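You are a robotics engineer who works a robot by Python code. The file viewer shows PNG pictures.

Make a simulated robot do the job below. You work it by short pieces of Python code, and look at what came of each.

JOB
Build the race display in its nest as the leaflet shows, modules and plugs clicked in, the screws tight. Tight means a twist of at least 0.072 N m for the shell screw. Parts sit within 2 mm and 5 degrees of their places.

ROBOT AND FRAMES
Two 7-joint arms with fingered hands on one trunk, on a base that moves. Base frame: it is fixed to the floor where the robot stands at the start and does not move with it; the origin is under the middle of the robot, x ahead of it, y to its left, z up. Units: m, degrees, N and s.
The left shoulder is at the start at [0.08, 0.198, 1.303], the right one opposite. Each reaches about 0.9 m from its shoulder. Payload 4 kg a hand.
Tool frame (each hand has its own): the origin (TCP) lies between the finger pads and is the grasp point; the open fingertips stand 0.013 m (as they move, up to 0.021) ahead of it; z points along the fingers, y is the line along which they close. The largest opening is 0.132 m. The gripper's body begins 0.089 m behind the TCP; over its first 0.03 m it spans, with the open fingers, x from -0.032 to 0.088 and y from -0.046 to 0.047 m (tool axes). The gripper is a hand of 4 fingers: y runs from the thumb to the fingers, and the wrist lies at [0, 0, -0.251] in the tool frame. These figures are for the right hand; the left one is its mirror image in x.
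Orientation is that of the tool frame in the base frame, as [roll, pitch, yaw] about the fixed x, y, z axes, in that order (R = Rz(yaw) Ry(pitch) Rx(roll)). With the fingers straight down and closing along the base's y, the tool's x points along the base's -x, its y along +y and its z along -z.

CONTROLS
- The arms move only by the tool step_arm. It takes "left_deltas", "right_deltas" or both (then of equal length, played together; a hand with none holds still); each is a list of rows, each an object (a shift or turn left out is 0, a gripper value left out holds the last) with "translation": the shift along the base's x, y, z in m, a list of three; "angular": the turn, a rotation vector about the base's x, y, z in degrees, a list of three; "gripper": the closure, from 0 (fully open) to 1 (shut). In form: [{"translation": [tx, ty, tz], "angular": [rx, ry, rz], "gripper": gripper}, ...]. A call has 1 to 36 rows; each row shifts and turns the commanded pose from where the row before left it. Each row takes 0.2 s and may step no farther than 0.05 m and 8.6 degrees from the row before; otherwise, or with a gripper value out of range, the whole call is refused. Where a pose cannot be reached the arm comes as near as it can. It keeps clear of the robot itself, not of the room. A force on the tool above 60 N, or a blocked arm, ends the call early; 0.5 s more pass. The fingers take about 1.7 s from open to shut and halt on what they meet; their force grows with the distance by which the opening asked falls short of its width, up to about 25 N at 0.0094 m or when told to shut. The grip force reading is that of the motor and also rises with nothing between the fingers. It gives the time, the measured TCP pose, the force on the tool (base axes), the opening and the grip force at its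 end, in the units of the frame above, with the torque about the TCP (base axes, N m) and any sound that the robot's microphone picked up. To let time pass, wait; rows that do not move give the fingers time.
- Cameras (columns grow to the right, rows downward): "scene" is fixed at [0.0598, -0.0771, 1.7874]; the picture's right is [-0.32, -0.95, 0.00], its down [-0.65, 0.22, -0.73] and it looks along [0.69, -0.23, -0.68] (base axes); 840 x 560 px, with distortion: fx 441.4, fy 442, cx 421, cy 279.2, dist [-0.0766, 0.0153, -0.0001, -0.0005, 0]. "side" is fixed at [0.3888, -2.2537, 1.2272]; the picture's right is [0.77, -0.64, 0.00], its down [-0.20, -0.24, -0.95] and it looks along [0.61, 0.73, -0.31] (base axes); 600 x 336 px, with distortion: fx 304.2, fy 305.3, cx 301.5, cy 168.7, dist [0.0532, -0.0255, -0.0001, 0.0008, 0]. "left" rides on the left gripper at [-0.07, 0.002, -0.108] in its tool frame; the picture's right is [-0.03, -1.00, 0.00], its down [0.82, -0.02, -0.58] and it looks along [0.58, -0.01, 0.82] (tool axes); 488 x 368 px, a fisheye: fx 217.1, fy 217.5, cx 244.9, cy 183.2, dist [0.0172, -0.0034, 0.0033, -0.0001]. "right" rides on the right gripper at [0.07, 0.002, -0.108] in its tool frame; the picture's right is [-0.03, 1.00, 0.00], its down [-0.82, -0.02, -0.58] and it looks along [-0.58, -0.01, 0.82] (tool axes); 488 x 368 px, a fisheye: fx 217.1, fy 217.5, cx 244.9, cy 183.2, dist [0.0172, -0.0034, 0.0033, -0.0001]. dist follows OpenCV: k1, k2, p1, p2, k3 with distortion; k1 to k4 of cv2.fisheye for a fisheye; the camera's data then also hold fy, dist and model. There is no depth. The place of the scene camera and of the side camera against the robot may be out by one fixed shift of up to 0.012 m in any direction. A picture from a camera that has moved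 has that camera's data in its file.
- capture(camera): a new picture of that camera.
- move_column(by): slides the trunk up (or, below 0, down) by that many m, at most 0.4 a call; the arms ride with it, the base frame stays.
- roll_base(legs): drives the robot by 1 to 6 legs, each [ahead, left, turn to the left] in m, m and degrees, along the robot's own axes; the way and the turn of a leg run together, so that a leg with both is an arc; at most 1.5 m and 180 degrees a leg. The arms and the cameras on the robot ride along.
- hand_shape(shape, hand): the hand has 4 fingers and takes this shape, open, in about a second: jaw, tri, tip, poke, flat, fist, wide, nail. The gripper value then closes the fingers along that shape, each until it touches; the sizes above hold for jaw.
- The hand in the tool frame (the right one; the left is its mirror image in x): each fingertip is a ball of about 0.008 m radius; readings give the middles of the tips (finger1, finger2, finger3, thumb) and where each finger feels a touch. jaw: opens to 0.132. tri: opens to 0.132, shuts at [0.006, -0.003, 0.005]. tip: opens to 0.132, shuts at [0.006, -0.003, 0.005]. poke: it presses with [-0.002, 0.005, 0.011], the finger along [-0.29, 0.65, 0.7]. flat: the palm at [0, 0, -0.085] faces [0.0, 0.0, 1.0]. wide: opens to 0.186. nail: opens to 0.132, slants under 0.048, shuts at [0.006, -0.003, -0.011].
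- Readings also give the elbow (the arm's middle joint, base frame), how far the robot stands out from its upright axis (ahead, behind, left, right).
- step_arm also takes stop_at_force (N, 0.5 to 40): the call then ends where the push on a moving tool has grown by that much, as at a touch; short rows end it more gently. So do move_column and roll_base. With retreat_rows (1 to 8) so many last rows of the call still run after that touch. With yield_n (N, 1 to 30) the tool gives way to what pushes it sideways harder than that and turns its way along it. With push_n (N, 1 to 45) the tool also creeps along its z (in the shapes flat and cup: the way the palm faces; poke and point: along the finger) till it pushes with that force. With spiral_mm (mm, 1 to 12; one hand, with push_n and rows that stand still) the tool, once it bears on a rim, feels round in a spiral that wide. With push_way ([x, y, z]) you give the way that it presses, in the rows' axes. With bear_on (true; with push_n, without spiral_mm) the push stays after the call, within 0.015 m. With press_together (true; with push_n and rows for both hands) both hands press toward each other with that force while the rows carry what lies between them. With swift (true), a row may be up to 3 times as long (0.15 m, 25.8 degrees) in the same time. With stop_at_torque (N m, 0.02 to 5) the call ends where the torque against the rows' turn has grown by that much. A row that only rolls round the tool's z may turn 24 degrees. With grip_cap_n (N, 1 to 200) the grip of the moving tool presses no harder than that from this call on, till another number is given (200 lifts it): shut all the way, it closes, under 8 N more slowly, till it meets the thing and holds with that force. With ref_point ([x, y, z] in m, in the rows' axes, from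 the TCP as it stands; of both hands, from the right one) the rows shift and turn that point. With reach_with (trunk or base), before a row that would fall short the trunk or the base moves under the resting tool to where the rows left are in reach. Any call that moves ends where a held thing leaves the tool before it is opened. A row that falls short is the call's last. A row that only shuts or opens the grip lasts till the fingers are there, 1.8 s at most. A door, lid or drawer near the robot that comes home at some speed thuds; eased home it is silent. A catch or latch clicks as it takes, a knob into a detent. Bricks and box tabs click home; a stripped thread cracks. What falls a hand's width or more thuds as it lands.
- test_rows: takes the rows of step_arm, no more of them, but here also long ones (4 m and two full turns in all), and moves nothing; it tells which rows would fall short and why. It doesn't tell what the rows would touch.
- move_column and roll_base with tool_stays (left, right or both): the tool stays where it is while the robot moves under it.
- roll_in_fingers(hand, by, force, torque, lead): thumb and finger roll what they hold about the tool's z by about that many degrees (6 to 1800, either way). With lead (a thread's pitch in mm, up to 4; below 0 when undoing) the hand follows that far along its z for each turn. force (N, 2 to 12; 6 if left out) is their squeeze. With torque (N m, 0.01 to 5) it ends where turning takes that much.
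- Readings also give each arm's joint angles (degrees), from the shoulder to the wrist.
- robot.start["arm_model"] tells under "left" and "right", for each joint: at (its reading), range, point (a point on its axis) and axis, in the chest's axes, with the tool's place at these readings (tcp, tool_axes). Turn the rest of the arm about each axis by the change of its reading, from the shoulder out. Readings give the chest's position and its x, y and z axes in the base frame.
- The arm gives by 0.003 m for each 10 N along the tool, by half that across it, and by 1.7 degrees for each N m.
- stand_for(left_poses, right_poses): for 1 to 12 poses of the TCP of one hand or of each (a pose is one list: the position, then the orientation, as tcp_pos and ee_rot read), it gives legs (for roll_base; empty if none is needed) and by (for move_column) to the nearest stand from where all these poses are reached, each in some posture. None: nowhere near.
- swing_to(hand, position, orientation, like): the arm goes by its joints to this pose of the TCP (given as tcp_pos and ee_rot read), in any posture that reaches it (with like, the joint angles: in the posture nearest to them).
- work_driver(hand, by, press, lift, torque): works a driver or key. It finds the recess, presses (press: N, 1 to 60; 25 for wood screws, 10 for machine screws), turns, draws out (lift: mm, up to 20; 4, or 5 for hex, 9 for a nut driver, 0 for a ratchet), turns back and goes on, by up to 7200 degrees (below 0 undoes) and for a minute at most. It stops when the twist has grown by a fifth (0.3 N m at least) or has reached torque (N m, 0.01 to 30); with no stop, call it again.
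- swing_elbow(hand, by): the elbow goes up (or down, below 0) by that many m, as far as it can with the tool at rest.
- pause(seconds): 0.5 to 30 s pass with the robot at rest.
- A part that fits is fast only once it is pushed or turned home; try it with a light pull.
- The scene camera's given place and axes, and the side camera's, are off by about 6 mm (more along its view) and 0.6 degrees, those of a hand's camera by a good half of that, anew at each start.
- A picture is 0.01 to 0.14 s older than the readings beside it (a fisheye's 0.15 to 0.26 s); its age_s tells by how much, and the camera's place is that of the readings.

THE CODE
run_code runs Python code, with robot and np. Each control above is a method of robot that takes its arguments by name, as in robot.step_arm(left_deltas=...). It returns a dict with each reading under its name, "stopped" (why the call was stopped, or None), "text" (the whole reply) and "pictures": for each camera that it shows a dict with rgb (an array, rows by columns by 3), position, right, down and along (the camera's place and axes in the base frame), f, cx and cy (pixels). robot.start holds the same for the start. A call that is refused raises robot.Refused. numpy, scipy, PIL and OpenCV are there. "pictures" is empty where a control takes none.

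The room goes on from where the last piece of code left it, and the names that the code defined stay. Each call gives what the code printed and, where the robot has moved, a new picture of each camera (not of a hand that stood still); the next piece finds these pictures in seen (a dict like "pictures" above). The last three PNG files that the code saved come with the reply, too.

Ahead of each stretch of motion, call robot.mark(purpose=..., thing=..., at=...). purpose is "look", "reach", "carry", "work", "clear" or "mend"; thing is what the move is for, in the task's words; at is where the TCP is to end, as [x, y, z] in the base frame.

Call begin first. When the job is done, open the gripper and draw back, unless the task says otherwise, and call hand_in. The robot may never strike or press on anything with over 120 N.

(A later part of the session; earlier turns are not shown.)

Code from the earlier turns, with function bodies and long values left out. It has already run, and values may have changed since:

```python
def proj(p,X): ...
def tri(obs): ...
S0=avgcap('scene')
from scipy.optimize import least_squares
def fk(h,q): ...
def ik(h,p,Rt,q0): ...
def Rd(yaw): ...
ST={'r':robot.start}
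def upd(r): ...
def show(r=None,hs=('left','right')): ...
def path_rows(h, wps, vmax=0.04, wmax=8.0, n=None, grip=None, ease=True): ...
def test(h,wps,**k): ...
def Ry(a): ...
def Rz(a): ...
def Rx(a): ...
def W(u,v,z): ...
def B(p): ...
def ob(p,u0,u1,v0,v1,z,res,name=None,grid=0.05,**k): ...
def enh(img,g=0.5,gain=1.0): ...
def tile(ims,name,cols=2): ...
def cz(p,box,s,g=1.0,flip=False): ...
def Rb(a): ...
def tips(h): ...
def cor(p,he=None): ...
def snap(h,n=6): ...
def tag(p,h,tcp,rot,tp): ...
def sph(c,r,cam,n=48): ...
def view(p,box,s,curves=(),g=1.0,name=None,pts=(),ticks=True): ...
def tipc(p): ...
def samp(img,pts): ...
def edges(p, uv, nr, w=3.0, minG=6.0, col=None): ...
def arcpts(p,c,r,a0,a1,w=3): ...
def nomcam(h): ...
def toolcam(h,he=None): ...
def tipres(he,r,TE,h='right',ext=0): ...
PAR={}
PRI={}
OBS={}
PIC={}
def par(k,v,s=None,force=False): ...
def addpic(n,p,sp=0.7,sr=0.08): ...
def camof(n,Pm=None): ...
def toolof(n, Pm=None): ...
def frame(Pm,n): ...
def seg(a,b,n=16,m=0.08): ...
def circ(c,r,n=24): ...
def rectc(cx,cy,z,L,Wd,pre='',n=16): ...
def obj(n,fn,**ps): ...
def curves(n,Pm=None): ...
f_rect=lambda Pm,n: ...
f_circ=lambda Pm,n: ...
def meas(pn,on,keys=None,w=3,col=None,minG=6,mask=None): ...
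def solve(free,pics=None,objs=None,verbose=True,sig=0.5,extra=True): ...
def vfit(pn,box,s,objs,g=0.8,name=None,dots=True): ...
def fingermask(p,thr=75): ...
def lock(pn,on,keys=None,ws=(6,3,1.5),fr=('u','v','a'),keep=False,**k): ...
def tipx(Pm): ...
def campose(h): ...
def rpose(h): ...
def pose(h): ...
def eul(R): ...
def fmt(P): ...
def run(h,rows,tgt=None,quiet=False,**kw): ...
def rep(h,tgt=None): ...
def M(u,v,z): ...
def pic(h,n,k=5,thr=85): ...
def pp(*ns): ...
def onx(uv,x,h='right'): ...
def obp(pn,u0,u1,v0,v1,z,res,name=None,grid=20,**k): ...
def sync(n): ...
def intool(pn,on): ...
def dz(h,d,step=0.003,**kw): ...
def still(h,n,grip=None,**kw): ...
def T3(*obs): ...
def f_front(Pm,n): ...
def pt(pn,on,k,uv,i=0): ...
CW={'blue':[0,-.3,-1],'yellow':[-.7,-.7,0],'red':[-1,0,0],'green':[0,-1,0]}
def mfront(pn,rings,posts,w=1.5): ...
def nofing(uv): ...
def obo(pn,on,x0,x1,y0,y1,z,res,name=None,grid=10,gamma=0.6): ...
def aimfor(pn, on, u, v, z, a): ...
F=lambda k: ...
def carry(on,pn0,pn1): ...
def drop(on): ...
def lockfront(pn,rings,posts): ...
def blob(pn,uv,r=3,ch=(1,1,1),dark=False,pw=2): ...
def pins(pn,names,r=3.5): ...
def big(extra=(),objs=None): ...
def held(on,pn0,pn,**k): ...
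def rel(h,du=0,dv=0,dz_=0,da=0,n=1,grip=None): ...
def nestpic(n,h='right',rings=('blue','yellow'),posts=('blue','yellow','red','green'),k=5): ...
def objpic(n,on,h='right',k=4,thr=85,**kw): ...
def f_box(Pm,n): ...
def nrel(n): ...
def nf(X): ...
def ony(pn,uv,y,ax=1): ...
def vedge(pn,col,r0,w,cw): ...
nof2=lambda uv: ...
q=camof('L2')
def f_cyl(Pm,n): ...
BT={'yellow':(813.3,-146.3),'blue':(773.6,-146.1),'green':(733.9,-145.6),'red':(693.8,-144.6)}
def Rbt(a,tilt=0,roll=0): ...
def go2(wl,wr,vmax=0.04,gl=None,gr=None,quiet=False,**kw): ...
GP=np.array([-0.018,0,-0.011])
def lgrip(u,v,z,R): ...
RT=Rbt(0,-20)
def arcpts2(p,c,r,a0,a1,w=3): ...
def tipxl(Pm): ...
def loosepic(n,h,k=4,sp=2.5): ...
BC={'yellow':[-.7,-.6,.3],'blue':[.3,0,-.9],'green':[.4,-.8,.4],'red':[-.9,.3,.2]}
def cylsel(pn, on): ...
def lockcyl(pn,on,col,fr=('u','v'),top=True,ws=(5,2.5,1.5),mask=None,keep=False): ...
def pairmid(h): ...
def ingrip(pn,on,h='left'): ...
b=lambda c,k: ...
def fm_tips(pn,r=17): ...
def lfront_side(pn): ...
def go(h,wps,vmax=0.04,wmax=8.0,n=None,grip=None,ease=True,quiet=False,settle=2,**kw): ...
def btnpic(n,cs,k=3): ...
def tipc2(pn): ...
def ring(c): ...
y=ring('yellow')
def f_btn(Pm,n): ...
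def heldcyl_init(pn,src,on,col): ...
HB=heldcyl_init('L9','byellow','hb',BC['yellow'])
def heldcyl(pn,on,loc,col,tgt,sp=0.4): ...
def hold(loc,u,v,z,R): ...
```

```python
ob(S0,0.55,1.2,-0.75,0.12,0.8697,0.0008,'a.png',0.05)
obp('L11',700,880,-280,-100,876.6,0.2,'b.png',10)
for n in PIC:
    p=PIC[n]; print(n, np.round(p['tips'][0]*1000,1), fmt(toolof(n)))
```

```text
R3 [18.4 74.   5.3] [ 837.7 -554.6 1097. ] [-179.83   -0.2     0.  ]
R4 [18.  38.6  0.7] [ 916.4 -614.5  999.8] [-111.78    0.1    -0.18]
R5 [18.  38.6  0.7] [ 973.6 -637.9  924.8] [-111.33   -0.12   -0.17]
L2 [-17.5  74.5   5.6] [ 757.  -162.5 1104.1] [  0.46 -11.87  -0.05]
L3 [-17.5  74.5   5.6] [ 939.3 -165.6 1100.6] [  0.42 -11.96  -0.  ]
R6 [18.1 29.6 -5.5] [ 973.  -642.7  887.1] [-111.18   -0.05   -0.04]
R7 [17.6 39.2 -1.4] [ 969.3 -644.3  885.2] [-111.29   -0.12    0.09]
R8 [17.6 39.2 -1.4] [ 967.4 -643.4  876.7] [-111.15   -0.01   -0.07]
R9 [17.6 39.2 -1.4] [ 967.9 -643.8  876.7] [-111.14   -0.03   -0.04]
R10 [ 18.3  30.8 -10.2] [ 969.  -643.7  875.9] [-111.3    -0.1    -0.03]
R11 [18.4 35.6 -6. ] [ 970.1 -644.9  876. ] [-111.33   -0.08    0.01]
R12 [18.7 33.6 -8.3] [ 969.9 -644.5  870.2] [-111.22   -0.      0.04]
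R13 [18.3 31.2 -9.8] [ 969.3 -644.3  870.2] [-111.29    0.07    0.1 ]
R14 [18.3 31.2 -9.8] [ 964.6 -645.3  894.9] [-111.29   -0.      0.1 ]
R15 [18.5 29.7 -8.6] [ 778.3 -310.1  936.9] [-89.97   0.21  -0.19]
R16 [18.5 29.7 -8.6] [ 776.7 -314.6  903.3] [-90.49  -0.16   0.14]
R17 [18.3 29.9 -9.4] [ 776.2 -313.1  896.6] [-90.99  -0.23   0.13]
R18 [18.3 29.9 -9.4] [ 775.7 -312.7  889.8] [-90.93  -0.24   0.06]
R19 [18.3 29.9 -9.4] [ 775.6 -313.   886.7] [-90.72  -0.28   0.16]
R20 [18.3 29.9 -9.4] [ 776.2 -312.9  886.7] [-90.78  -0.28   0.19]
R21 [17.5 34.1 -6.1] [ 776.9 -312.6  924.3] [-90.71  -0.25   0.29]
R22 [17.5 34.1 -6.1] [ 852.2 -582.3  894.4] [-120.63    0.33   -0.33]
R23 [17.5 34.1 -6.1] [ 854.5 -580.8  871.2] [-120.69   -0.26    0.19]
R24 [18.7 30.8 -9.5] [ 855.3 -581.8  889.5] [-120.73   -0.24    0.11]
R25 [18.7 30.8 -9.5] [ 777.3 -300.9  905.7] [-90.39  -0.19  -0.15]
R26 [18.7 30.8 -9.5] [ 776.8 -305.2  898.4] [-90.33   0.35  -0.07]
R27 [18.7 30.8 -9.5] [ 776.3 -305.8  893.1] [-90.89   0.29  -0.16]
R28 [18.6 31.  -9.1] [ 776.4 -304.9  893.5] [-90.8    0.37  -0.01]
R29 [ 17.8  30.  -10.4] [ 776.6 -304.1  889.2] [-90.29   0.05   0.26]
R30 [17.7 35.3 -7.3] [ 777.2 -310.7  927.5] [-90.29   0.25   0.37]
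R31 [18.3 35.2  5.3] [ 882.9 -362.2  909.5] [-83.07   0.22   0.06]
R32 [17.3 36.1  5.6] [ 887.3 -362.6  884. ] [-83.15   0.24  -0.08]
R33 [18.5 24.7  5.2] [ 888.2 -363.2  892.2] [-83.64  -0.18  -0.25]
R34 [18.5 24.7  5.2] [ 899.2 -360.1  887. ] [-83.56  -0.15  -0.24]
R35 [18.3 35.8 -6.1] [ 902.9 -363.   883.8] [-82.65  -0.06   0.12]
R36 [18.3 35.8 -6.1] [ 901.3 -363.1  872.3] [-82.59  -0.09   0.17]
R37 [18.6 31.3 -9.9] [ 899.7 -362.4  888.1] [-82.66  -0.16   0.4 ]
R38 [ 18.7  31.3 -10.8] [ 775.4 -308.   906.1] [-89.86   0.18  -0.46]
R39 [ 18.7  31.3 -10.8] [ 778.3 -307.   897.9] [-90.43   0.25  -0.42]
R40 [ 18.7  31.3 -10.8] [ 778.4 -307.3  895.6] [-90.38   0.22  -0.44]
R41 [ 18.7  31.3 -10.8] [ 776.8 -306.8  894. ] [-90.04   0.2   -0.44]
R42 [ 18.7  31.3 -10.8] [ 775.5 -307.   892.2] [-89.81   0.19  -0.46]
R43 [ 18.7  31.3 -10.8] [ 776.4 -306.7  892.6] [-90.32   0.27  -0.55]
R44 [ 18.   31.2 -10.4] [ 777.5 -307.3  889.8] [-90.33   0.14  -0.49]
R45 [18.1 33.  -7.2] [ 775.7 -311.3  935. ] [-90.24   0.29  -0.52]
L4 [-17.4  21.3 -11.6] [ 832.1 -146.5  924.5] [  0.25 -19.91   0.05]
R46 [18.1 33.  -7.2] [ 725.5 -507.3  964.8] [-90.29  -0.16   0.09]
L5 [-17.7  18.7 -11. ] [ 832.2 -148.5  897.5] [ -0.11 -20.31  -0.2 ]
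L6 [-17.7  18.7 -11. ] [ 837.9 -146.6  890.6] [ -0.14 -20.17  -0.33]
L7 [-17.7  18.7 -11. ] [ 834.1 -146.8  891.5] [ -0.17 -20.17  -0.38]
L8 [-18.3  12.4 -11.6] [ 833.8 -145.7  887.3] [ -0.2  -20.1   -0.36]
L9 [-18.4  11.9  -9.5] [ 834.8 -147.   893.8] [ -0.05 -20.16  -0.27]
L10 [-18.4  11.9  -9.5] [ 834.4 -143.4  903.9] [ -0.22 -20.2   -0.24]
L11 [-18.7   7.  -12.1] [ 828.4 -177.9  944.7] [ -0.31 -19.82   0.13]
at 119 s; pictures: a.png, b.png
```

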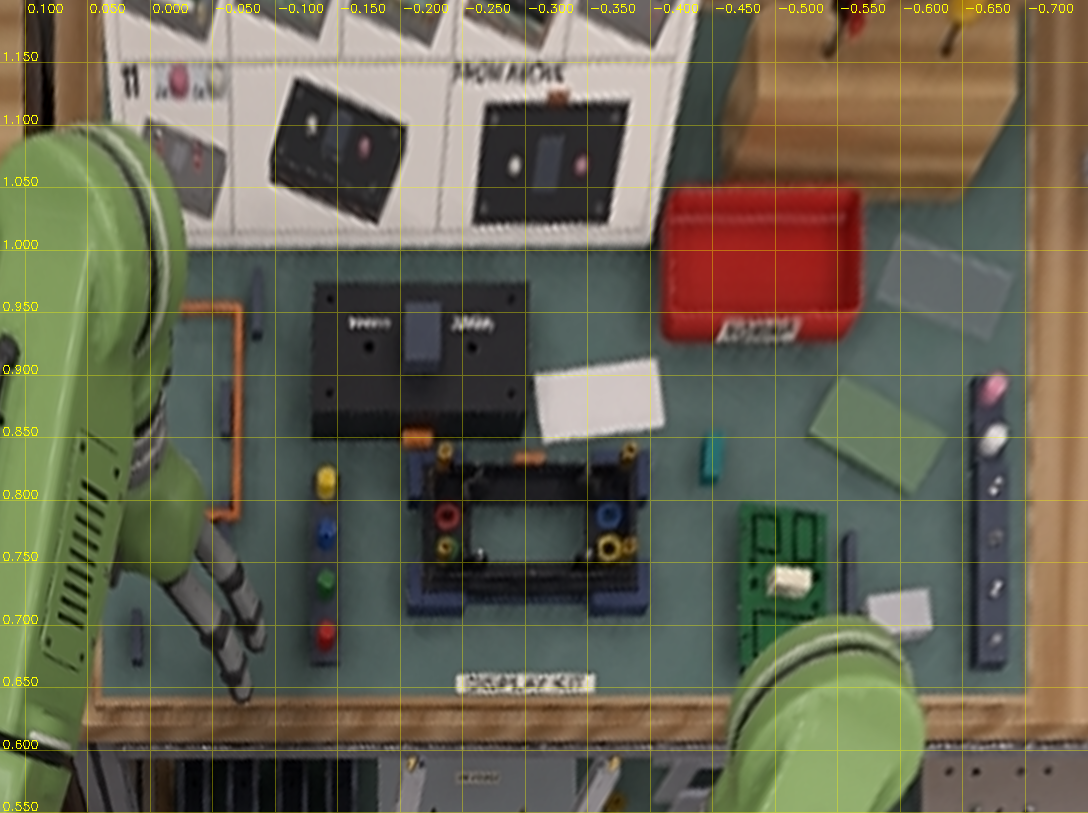

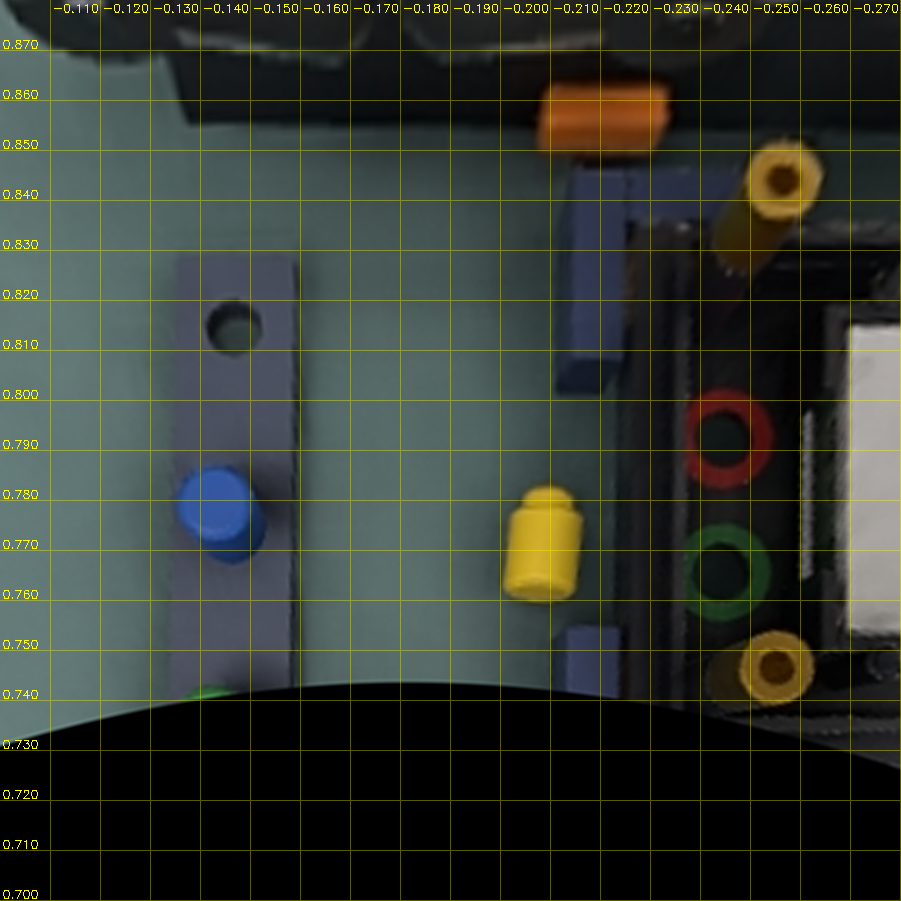

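```python
tile([view(camof('R34'),(0,0,488,368),2,g=0.6),view(camof('R3'),(0,0,488,368),2,g=0.6),view(camof('L8'),(0,0,488,368),2,g=0.6),view(camof('L7'),(0,0,488,368),2,g=0.6)],'a.png')
for h in ('left',):
    am=robot.start['arm_model'][h]
    print({k:(v if k!='joints' else None) for k,v in am.items()})
    for j in am.get('joints',[]): print(j)
```

```text
{'at': [-3.98, 22.52, 48.78, 46.71, 106.34, 163.3, -159.67], 'range': [[-107.0, 107.0], [-66.0, 124.0], [-26.0, 95.0], [2.0, 147.0], [-164.0, 164.0], [-164.0, 164.0], [-172.0, 172.0]], 'point': [[0.0764, 0.1978, 0.1003], [0.0766, 0.1978, 0.0003], [0.1412, 0.1933, -0.1547], [0.3114, 0.1814, -0.174], [0.4143, 0.1743, -0.1597], [0.5968, 0.1616, -0.0618], [0.5971, 0.1616, -0.1318]], 'axis': [[-0.0026, 0.0002, 1.0], [-0.0695, -0.9976, 0.0], [-0.0695, -0.9976, 0.0], [-0.0695, -0.9976, 0.0], [-0.8796, 0.0612, -0.4718], [-0.8141, 0.301, 0.4966], [-0.0043, 0.0002, 1.0]], 'slides': [False, False, False, False, False, False, False], 'tcp': [0.5979, 0.1615, -0.3131], 'tool_axes': [[-1.0, 0.0, -0.0043], [0.0, 1.0, -0.0002], [0.0043, -0.0002, -1.0]]}
at 119 s; pictures: a.png
```

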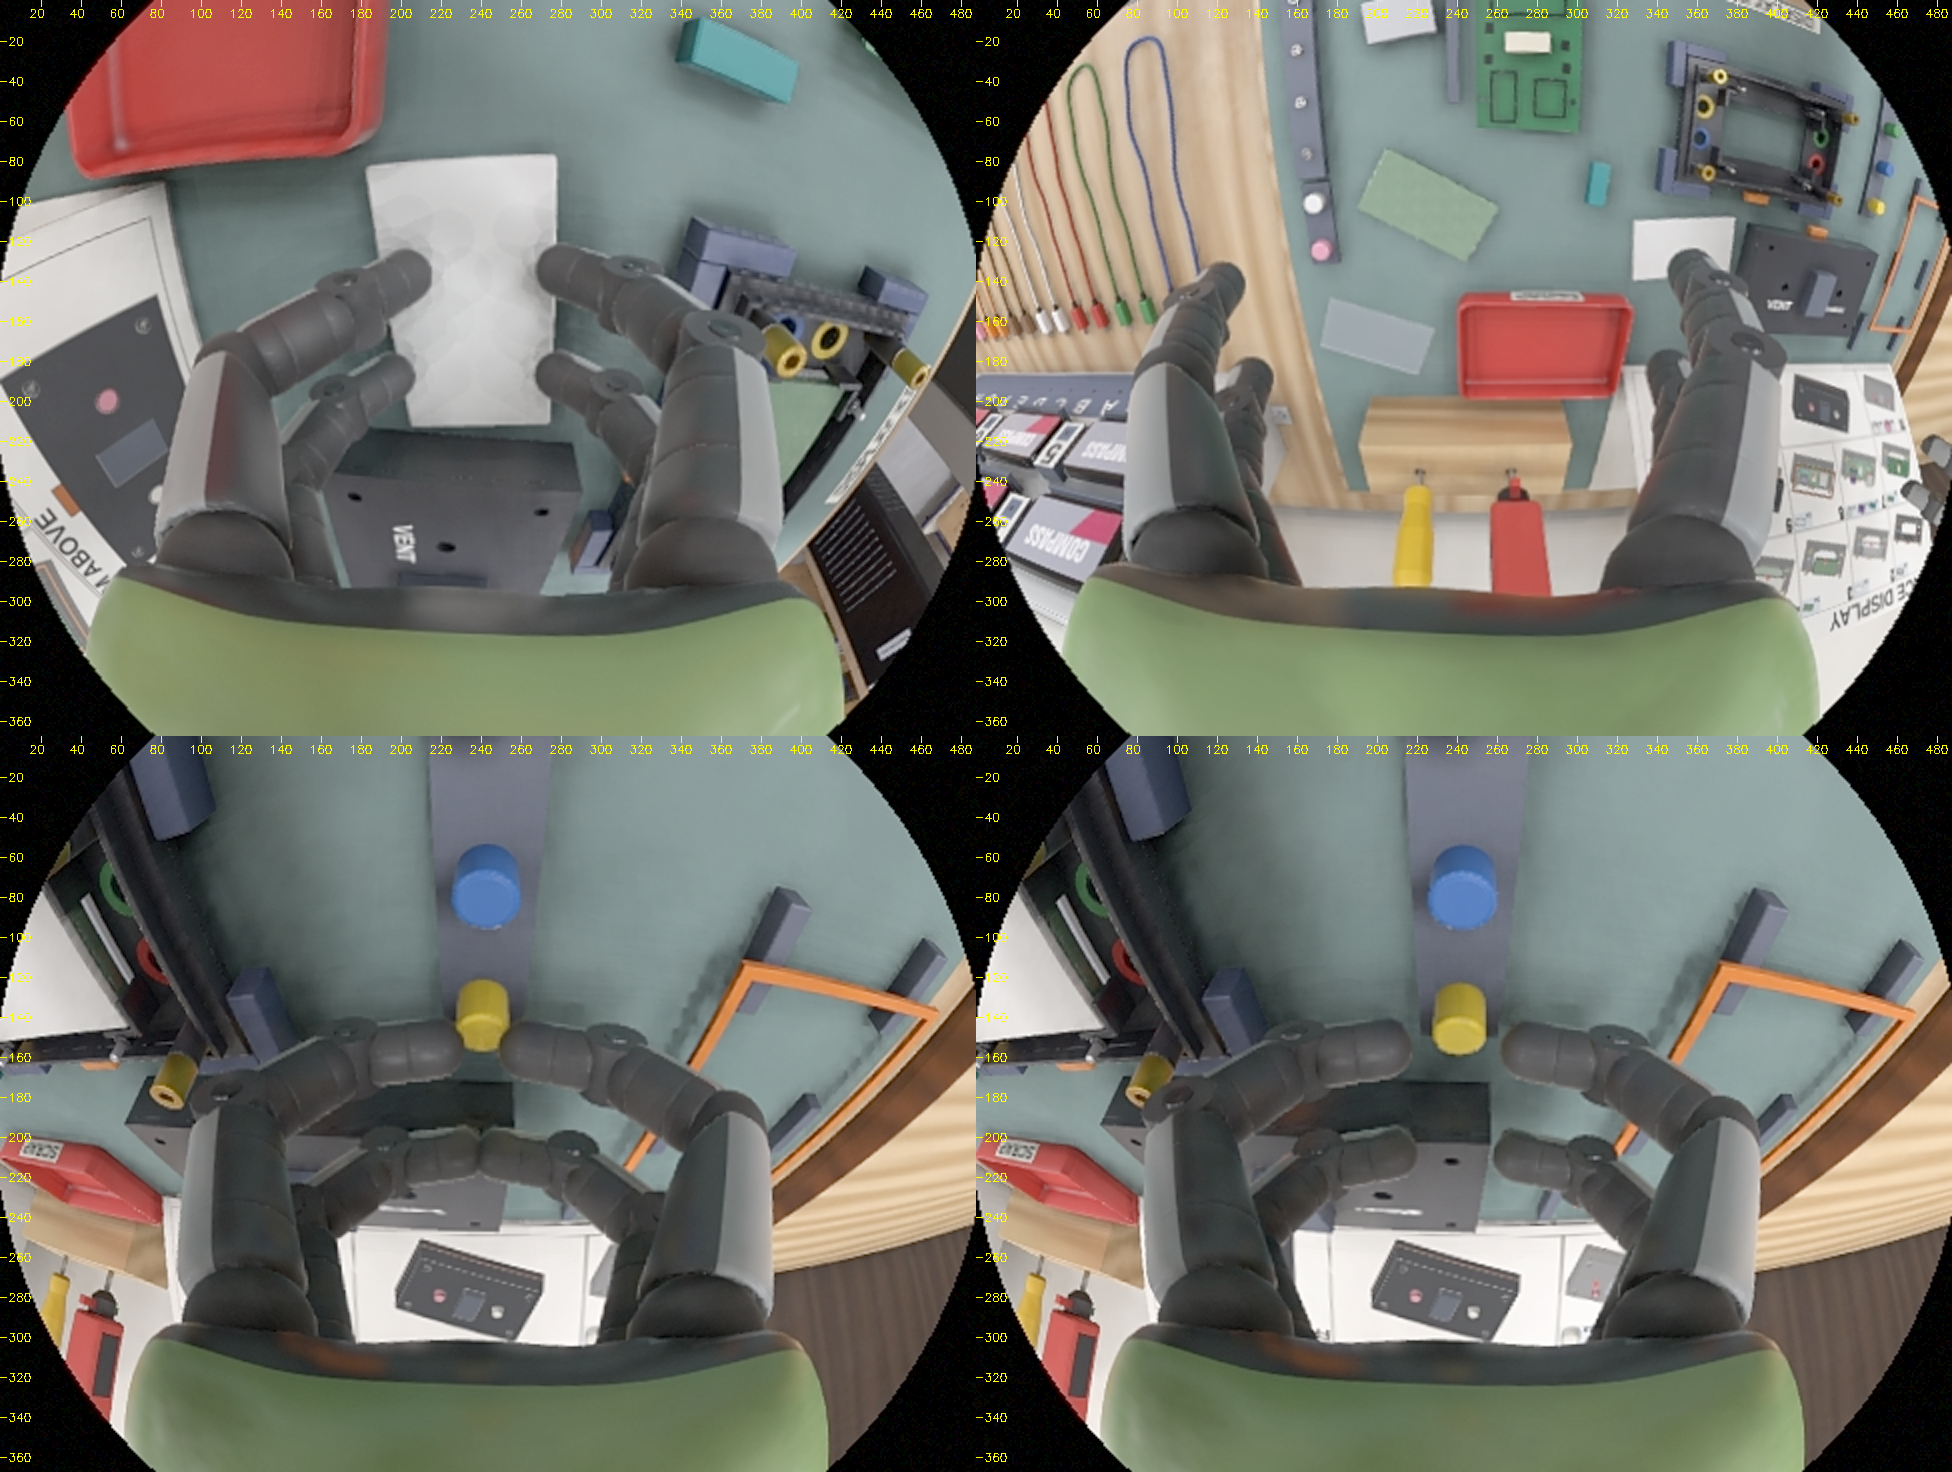

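```python
print(PIC['R34']['tips']*1000)
print(onx([(171,141),(315,132),(360,166)],0.018+0.009,'right'))
print(onx([(203,136),(280,132)],0.018,'right'))
print('L8',PIC['L8']['tips']*1000)
print(onx([(176,148),(310,151),(111,179)],-0.018-0.009,'left'))
print(onx([(220,158),(263,155)],-0.018,'left'))
print('R3',onx([(387.5,172),(369,143),(103,147)],0.027,'right'))
```

```text
[[ 18.5  24.7   5.2]
 [-17.6  26.2   5.1]
 [-18.4 -29.4   6.1]
 [ 18.4 -20.3   3.3]]
[[ 27.     -30.4028 -18.972 ]
 [ 27.      39.6262 -12.0244]
 [ 27.      49.0126 -44.8626]]
[[ 18.     -20.143    6.43  ]
 [ 18.      25.2857   9.6102]]
L8 [[-18.3  12.4 -11.6]
 [ 18.1   6.7 -11.1]
 [ 17.7  -6.2 -11.2]
 [-18.2 -11.8 -10.6]]
[[-27.      29.7368 -21.0323]
 [-27.     -33.1374 -20.6779]
 [-27.      50.6299 -47.4652]]
[[-18.       9.8604 -14.0086]
 [-18.     -12.1231  -9.6328]]
R3 [[ 27.      59.8517 -49.1658]
 [ 27.      64.961  -23.2087]
 [ 27.     -71.2594 -18.7352]]
at 119 s; pictures: none, as the robot has not moved
```

```python
GJ=np.array([-0.018,0,0.005])
def lj(u,v,z,R): return (M(u,v,z)-R@GJ,R)
pp('bblue','bgreen','bred','byellow')
RT=Rbt(0,-20)
tg=lj(PAR['bblue.u'],PAR['bblue.v'],PAR['bblue.z']+15,RT)
robot.mark(purpose='reach',thing='blue button',at=tg[0].tolist())
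upd(robot.hand_shape(shape='jaw',hand='left')); sync('L11')
go('left',[tg],vmax=0.012,grip=0.815,grip_cap_n=200,settle=2)
print(tips('left')*1000)
def btnpic(n,cs,k=3,side=True):
    loosepic(n,'left',k); fm_tips(n)
    for c in cs: lockcyl(n,'b'+c,BC[c])
    solve(['pic.'+n],[n],['b'+c for c in cs],False,extra=False)
    if side: lfront_side(n)
    sync(n); t,R=toolof(n); o,_=frame(PAR,'b'+cs[0]); g=np.round(B(o-(t+R@GJ))*1000,2)
    print('cap top from nominal pair middle',g,'by tips',ingrip(n,'b'+cs[0])); return g
btnpic('L12',['blue','green'])
vfit('L12',(60,0,340,220),5,['bblue','bgreen','front'],name='a.png')
```

```text
bblue {'u': 773.72, 'v': -145.71, 'z': 890.96, 'r': 6.9, 'h': 13.8}
bgreen {'u': 734.27, 'v': -144.22, 'z': 891.57, 'r': 6.9, 'h': 13.8}
bred {'u': 692.91, 'v': -144.15, 'z': 891.24, 'r': 6.9, 'h': 13.8}
byellow {'u': 813.79, 'v': -146.09, 'z': 891.67, 'r': 6.9, 'h': 13.8}
t=121.8 left cam [ 789.5 -145.   911.7] [ -0.33 -19.81   0.18] | read [ 790.7 -144.4  913.7] [ -0.2 -20.1   0.2] | aim [ 788.9 -145.7  916.8] [ -0. -20.  -0.]
   F [0.3 0.  0.1] T [-0.04, 0.01, -0.03] open 0.0258 grip 9.1 q [-5.6, -20.0, 13.5, 115.0, 143.8, 107.4, 60.5]
   > left_mean force: [-0.09, 0.51, -0.13]
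   > right_mean force: [-0.09, 0.09, -0.06]
[[-18.   11.4   1.5]
 [ 17.9  12.2   3.2]
 [ 18.1 -12.3   2.6]
 [-17.9 -20.6   3.1]]
cap top from nominal pair middle [-1.44 -1.67 -9.7 ] by tips [ -0.6   -6.27 -12.27]
at 122 s; pictures: scene, left, side, a.png
```

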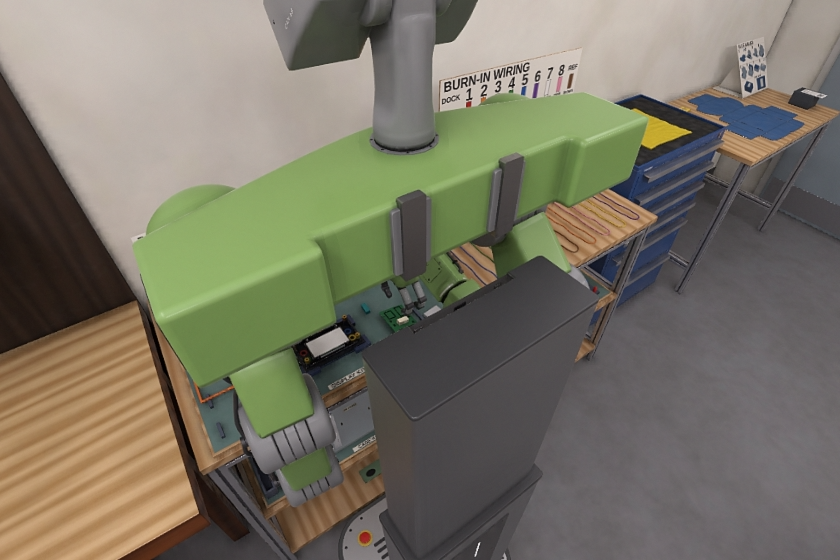

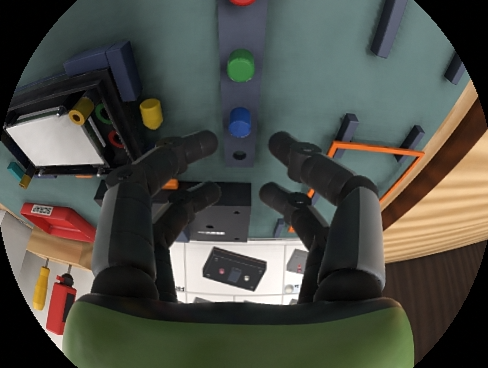

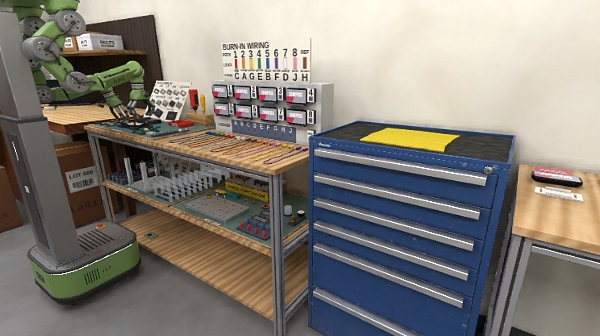

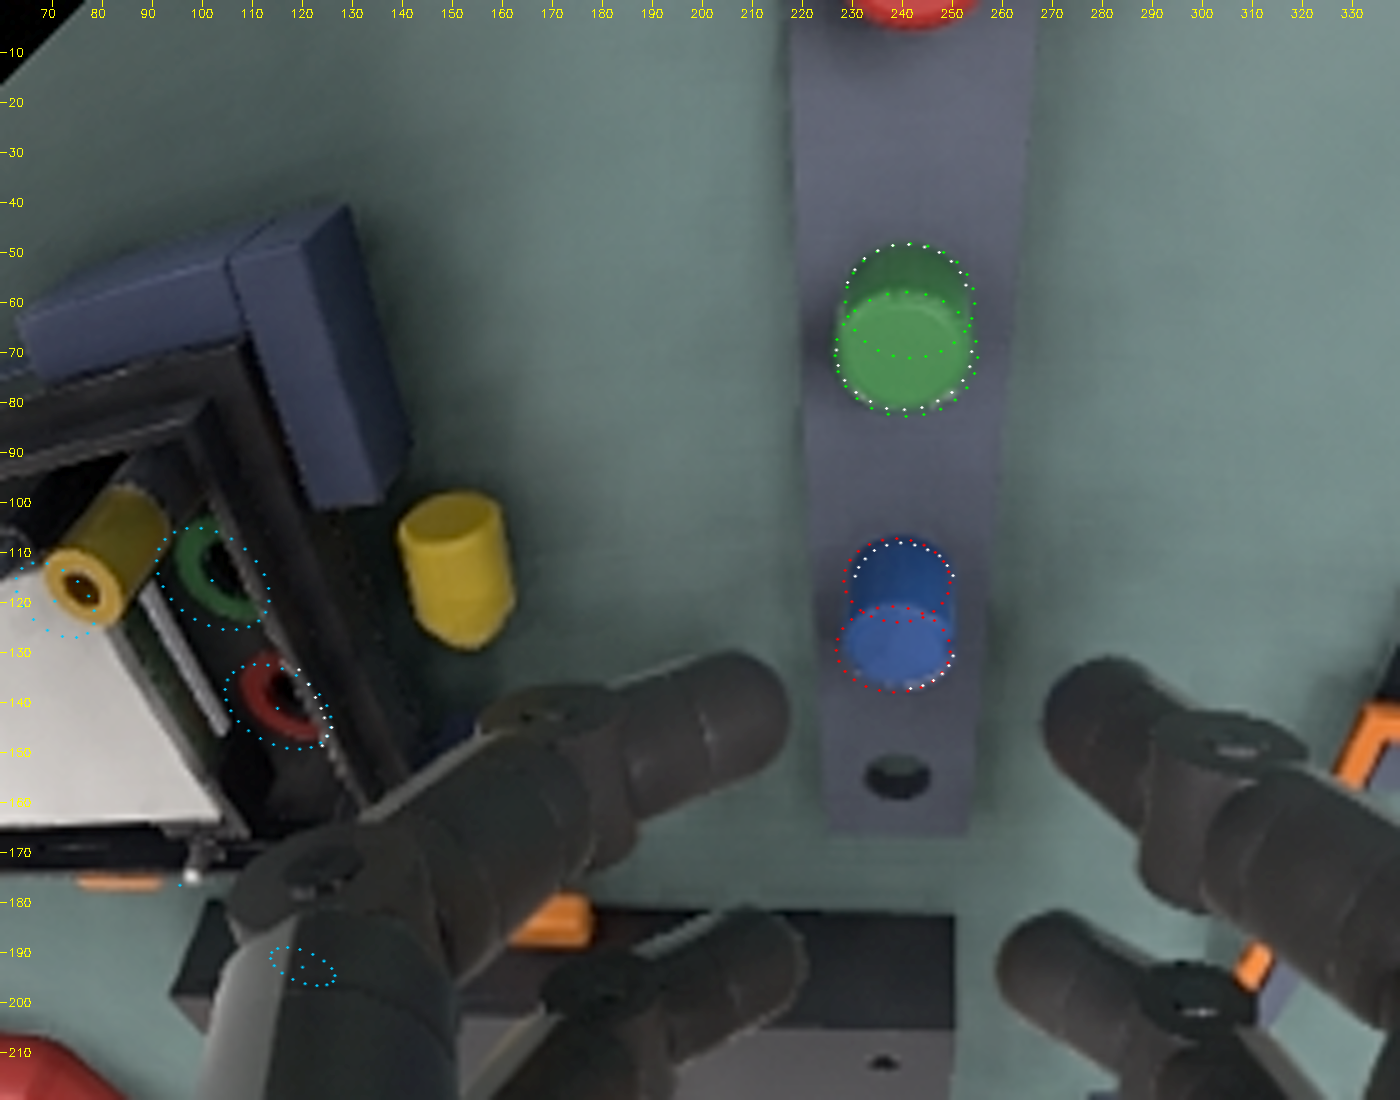

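```python
r=robot.capture(camera='left'); print([k for k in r.keys()]); print(r['text'][:1500])
upd(robot.pause(seconds=0.5)); print(tips('left')*1000, ST['r']['left_opening'], ST['r']['left_grip_force'])
for k in [k for k in OBS if k[0]=='L12']: del OBS[k]
loosepic('L12','left',4)
view(camof('L12'),(60,0,340,220),5,[np.vstack(list(curves(o).values())) for o in ['bblue','bgreen','front']],name='a.png')
```

```text
['stopped', 'text', 'taken', 'pictures']
taken
[[-17.9  18.9   5.8]
 [ 18.5  19.6   5.3]
 [ 19.3 -18.4   4.7]
 [-17.5 -20.4   5.9]] 0.0224 0.1
at 122 s; pictures: scene, left, side, a.png
```

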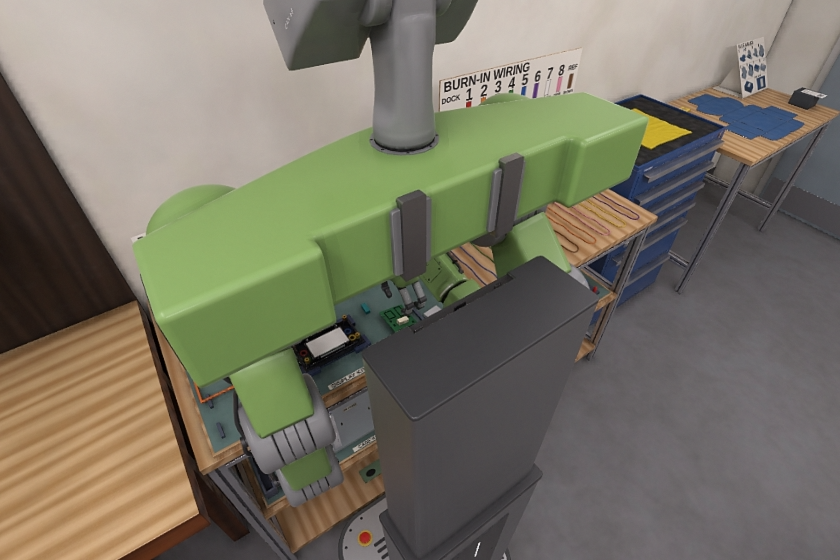

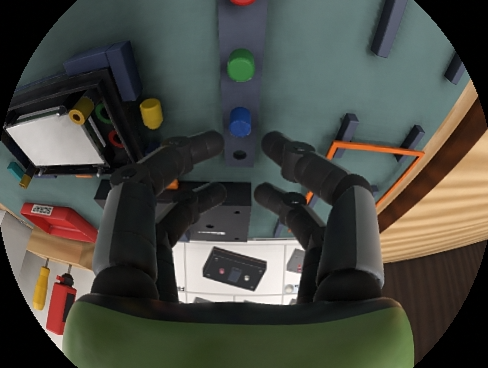

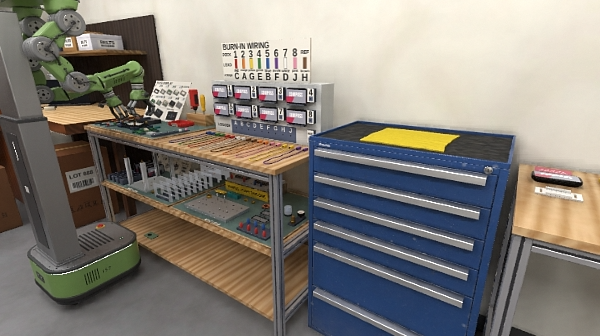

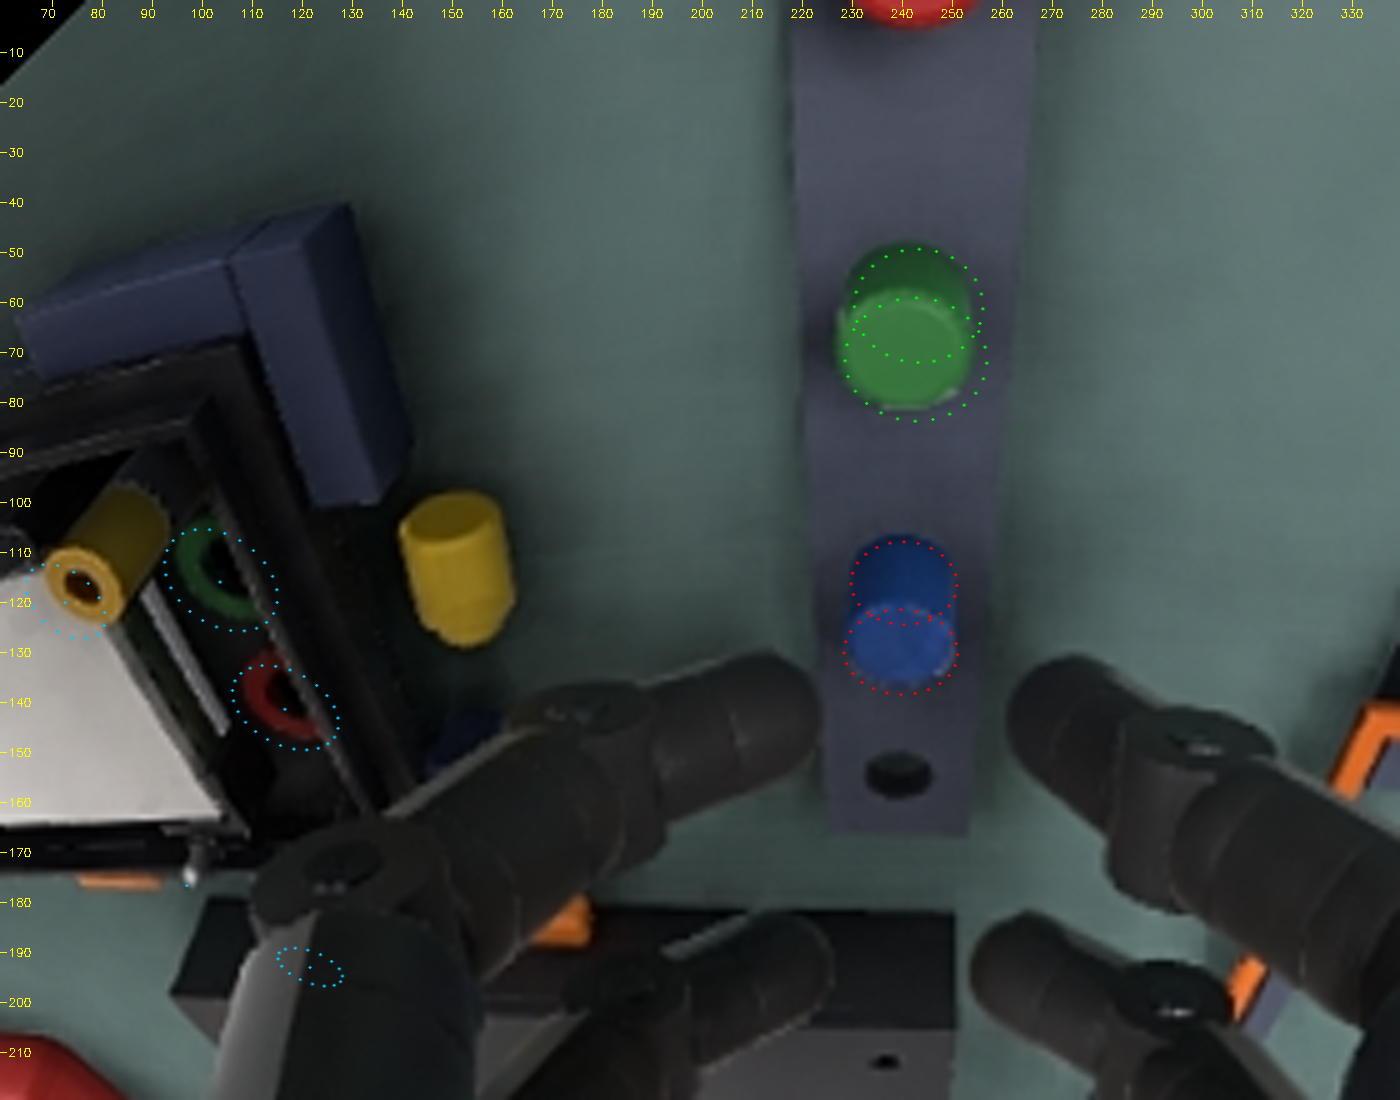

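```python
def clr(n):
    for k in [k for k in OBS if k[0]==n]: del OBS[k]
def pin_(n,on,k,uv,r=3,dark=True,ch=(1,1,1)):
    c=blob(n,uv,r,ch,dark) if r else uv; pt(n,on,k,c); return c
n='L12'; clr(n)
print(pin_(n,'front','pc_green',(76,117)),pin_(n,'front','n_red',(98,174.5),2.5,False))
for k in list(OBS):
    if k[0]==n: i,e,nr=OBS[k]; OBS[k]=(np.tile(i,4),np.tile(e,(4,1)),np.tile(nr,(4,1)))
solve(['pic.'+n],[n],['front'],True,extra=False)
for w in (3,2,1.5):
    mfront(n,[],['green'],w); meas(n,'front',[('red',range(14,24))],w,CW['red'],4); meas(n,'front',[('green',range(14,24))],w,CW['green'],4)
    for c in ('blue','green'):
        far,near=cylsel(n,'b'+c); meas(n,'b'+c,[('c',far),('b',near)],w,BC[c],4)
    solve(['pic.'+n],[n],['front','bblue','bgreen'],w==1.5,extra=False)
sync(n); t,R=toolof(n); print(fmt((t,R)), np.round(B(frame(PAR,'bblue')[0]-(t+R@GJ))*1000,2), ingrip(n,'bblue'))
q=camof(n); balls=np.vstack([sph(t+R@tp,0.0075,q) for tp in PIC[n]['tips']])
view(q,(60,0,340,220),5,[np.vstack(list(curves(o).values())) for o in ['bblue','bgreen','front']]+[balls],name='a.png',g=0.7,pts=np.vstack([v[1] for k,v in OBS.items() if k[0]==n]))
```

```text
[ 76.1529 116.677 ] [ 97.5398 174.8712]
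pic.L12 0=1.59(0.98) 1=-0.86(0.84) 2=1.04(0.99) 3=-0.00(0.12) 4=0.01(0.12) 5=0.01(0.12)
med|r| 0.15 bad: [(('L12', 'front', 'pc_green'), -1.1)]
pic.L12 0=-0.64(0.31) 1=-0.28(0.37) 2=3.33(0.36) 3=-0.03(0.11) 4=0.06(0.11) 5=0.05(0.10)
med|r| 0.27 bad: []
[ 788.9 -145.1  915.1] [ -0.29 -19.76   0.17] [  0.1   -0.74 -13.31] [ -0.47  -1.49 -12.61]
Traceback (most recent call last):
  File "code90", line 16, in <module>
    q=camof(n); balls=np.vstack([sph(t+R@tp,0.0075,q) for tp in PIC[n]['tips']])
                                 ~~~^^^^^^^^^^^^^^^^^
  File "code13", line 24, in sph
    d=c-cam; D=np.linalg.norm(d); d=d/D; a=np.cross(d,[0.3,0.5,0.8]); a/=np.linalg.norm(a); b=np.cross(d,a); t=np.linspace(0,2*np.pi,n,endpoint=False)
      ~^~~~
TypeError: unsupported operand type(s) for -: 'float' and 'dict'
at 122 s; pictures: none, as the robot has not moved
```

```python
def balls(n,r=0.0075):
    t,R=toolof(n); q=camof(n); return np.vstack([sph(t+R@tp,r,q['position'],24) for tp in PIC[n]['tips']])
def vall(n,box,s,objs,g=0.7,name='a.png',extra=()):
    pts=[v[1] for k,v in OBS.items() if k[0]==n and k[1] in objs]
    return view(camof(n),box,s,[np.vstack(list(curves(o).values())) for o in objs]+[balls(n)]+list(extra),name=name,g=g,pts=np.vstack(pts) if pts else ())
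vall('L12',(60,0,340,220),5,['bblue','bgreen','front'])
```

```text
at 122 s; pictures: a.png
```

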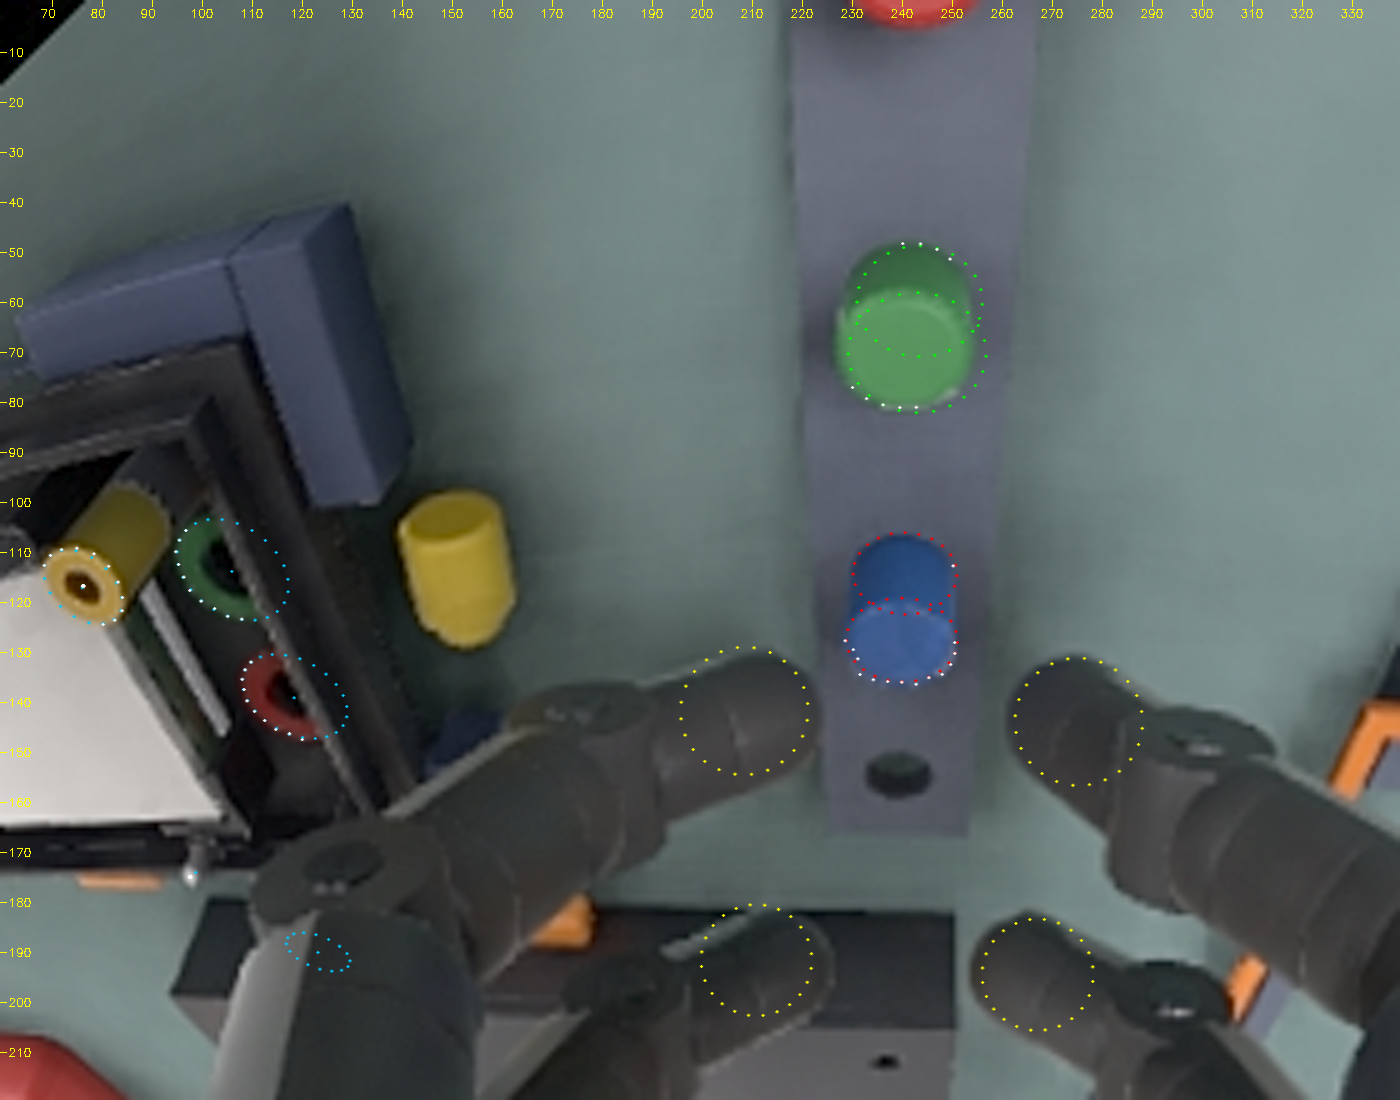

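```python
n='L12'
for c in ('blue','green'):
    for k in 'uv': PRI[f'b{c}.{k}']=(PAR[f'b{c}.{k}'],3)
    lockcyl(n,'b'+c,BC[c],ws=(3,2,1.5),keep=True)
pp('bblue','bgreen')
def ballfit(n,h,idx=(0,3),r=0.0075,w=3.5):
    # fit the ball centres (tool y,z; x fixed) from the free outline (inner and upper-in-picture side)
    p=PIC[n]; q=toolcam(h); out=[]
    for i in idx:
        c=p['tips'][i].copy(); c[0]=np.sign(c[0])*0.018
        for ww in (w,2,1.5):
            S=sph(c,r,q['position'],48); uv=proj(q,S); cc=proj(q,c)[0]; nr=(uv-cc)/np.linalg.norm(uv-cc,axis=1)[:,None]
            inn=np.sign(proj(q,[c[0],0,c[2]])[0][0]-cc[0]); sel=(nr[:,0]*inn*0.9-nr[:,1]*0.45)>0.0
            e,ok=edges(p,uv,nr,ww,4,[1,1,1]); ok&=sel
            if ok.sum()<5: break
            f=lambda x: np.sum((proj(q,sph(np.array([c[0],x[0]*1e-3,x[1]*1e-3]),r,q['position'],48))[ok]-e[ok])*nr[ok],1)
            s=least_squares(f,c[1:]*1e3,loss='soft_l1',f_scale=0.4); c[1:]=s.x*1e-3
        out.append(c); 
    return np.array(out)
for r in (0.007,0.0075,0.008):
    print(r,np.round(ballfit(n,'left',r=r)*1000,2).tolist())
```

```text
bblue {'u': 775.13, 'v': -145.93, 'z': 890.96, 'r': 6.9, 'h': 13.8}
bgreen {'u': 733.85, 'v': -145.52, 'z': 891.57, 'r': 6.9, 'h': 13.8}
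0.007 [[-18.0, 16.53, 4.53], [-18.0, -18.62, 4.97]]
0.0075 [[-18.0, 17.04, 3.9], [-18.0, -19.18, 4.62]]
0.008 [[-18.0, 17.49, 3.12], [-18.0, -19.73, 4.08]]
at 122 s; pictures: none, as the robot has not moved
```

```python
GJ=np.array([-0.018,-0.00105,0.0043])
PAR['bblue.u'],PAR['bblue.z']=774.4,891.4
go('left',[lj(774.3,-145.9,893.5,RT)],vmax=0.006)
def lpic(n,objs,post=('green',),k=4,rings=(('red',range(14,24)),('green',range(14,24))),guess=None,h='left'):
    clr(n); loosepic(n,h,k); 
    if guess is not None:
        d=(guess-toolof(n)[0])*1000
        for i in range(3): PAR[f'pic.{n}.{i}']=d[i]
    fm_tips(n)
    for w in (4,2.5,1.5):
        mfront(n,[],list(post),w)
        for c,sel in rings: meas(n,'front',[(c,sel)],w,CW[c],4)
        for c in objs:
            far,near=cylsel(n,'b'+c); meas(n,'b'+c,[('c',far),('b',near)],w,BC[c],4)
        solve(['pic.'+n],[n],['front']+['b'+c for c in objs],w==1.5,extra=False)
    sync(n); print(fmt(toolof(n)))
n='L13'; lpic(n,['blue','green'],guess=lj(774.3,-145.9,893.5,RT)[0],rings=())
bf=ballfit(n,'left',r=0.0077); print(np.round(bf*1000,2)); t,R=toolof(n)
print('cap top from pair middle',np.round(B(frame(PAR,'bblue')[0]-(t+R@bf.mean(0)))*1000,2))
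vall(n,(60,0,340,220),5,['bblue','bgreen','front'])
```

```text
t=123.3 left cam [ 788.6 -146.2  901.3] [  0.3  -20.24  -0.16] | read [ 788.7 -146.1  902.1] [  0.3 -20.3  -0.1] | aim [ 789.7 -147.   903.7] [ -0. -20.  -0.]
   F [ 0.4  0.1 -0.8] T [-0.03, 0.01, -0.01] open 0.0234 grip 0.0 q [-6.1, -19.8, 12.1, 114.0, 145.3, 104.1, 63.3]
   > left_mean force: [0.36, -0.25, -0.1]
   > right_mean force: [-0.13, 0.1, 0.08]
pic.L13 0=1.04(0.26) 1=-1.23(0.26) 2=3.41(0.31) 3=-0.04(0.11) 4=0.01(0.12) 5=0.06(0.10)
med|r| 0.2 bad: [(('L13', 'bblue', 'b'), 0.7)]
[ 789.2 -147.6  904.7] [  0.37 -20.23  -0.19]
[[-18.    19.57   4.09]
 [-18.   -20.35   4.84]]
cap top from pair middle [ 0.53  1.37 -2.85]
at 123 s; pictures: scene, left, side, a.png
```

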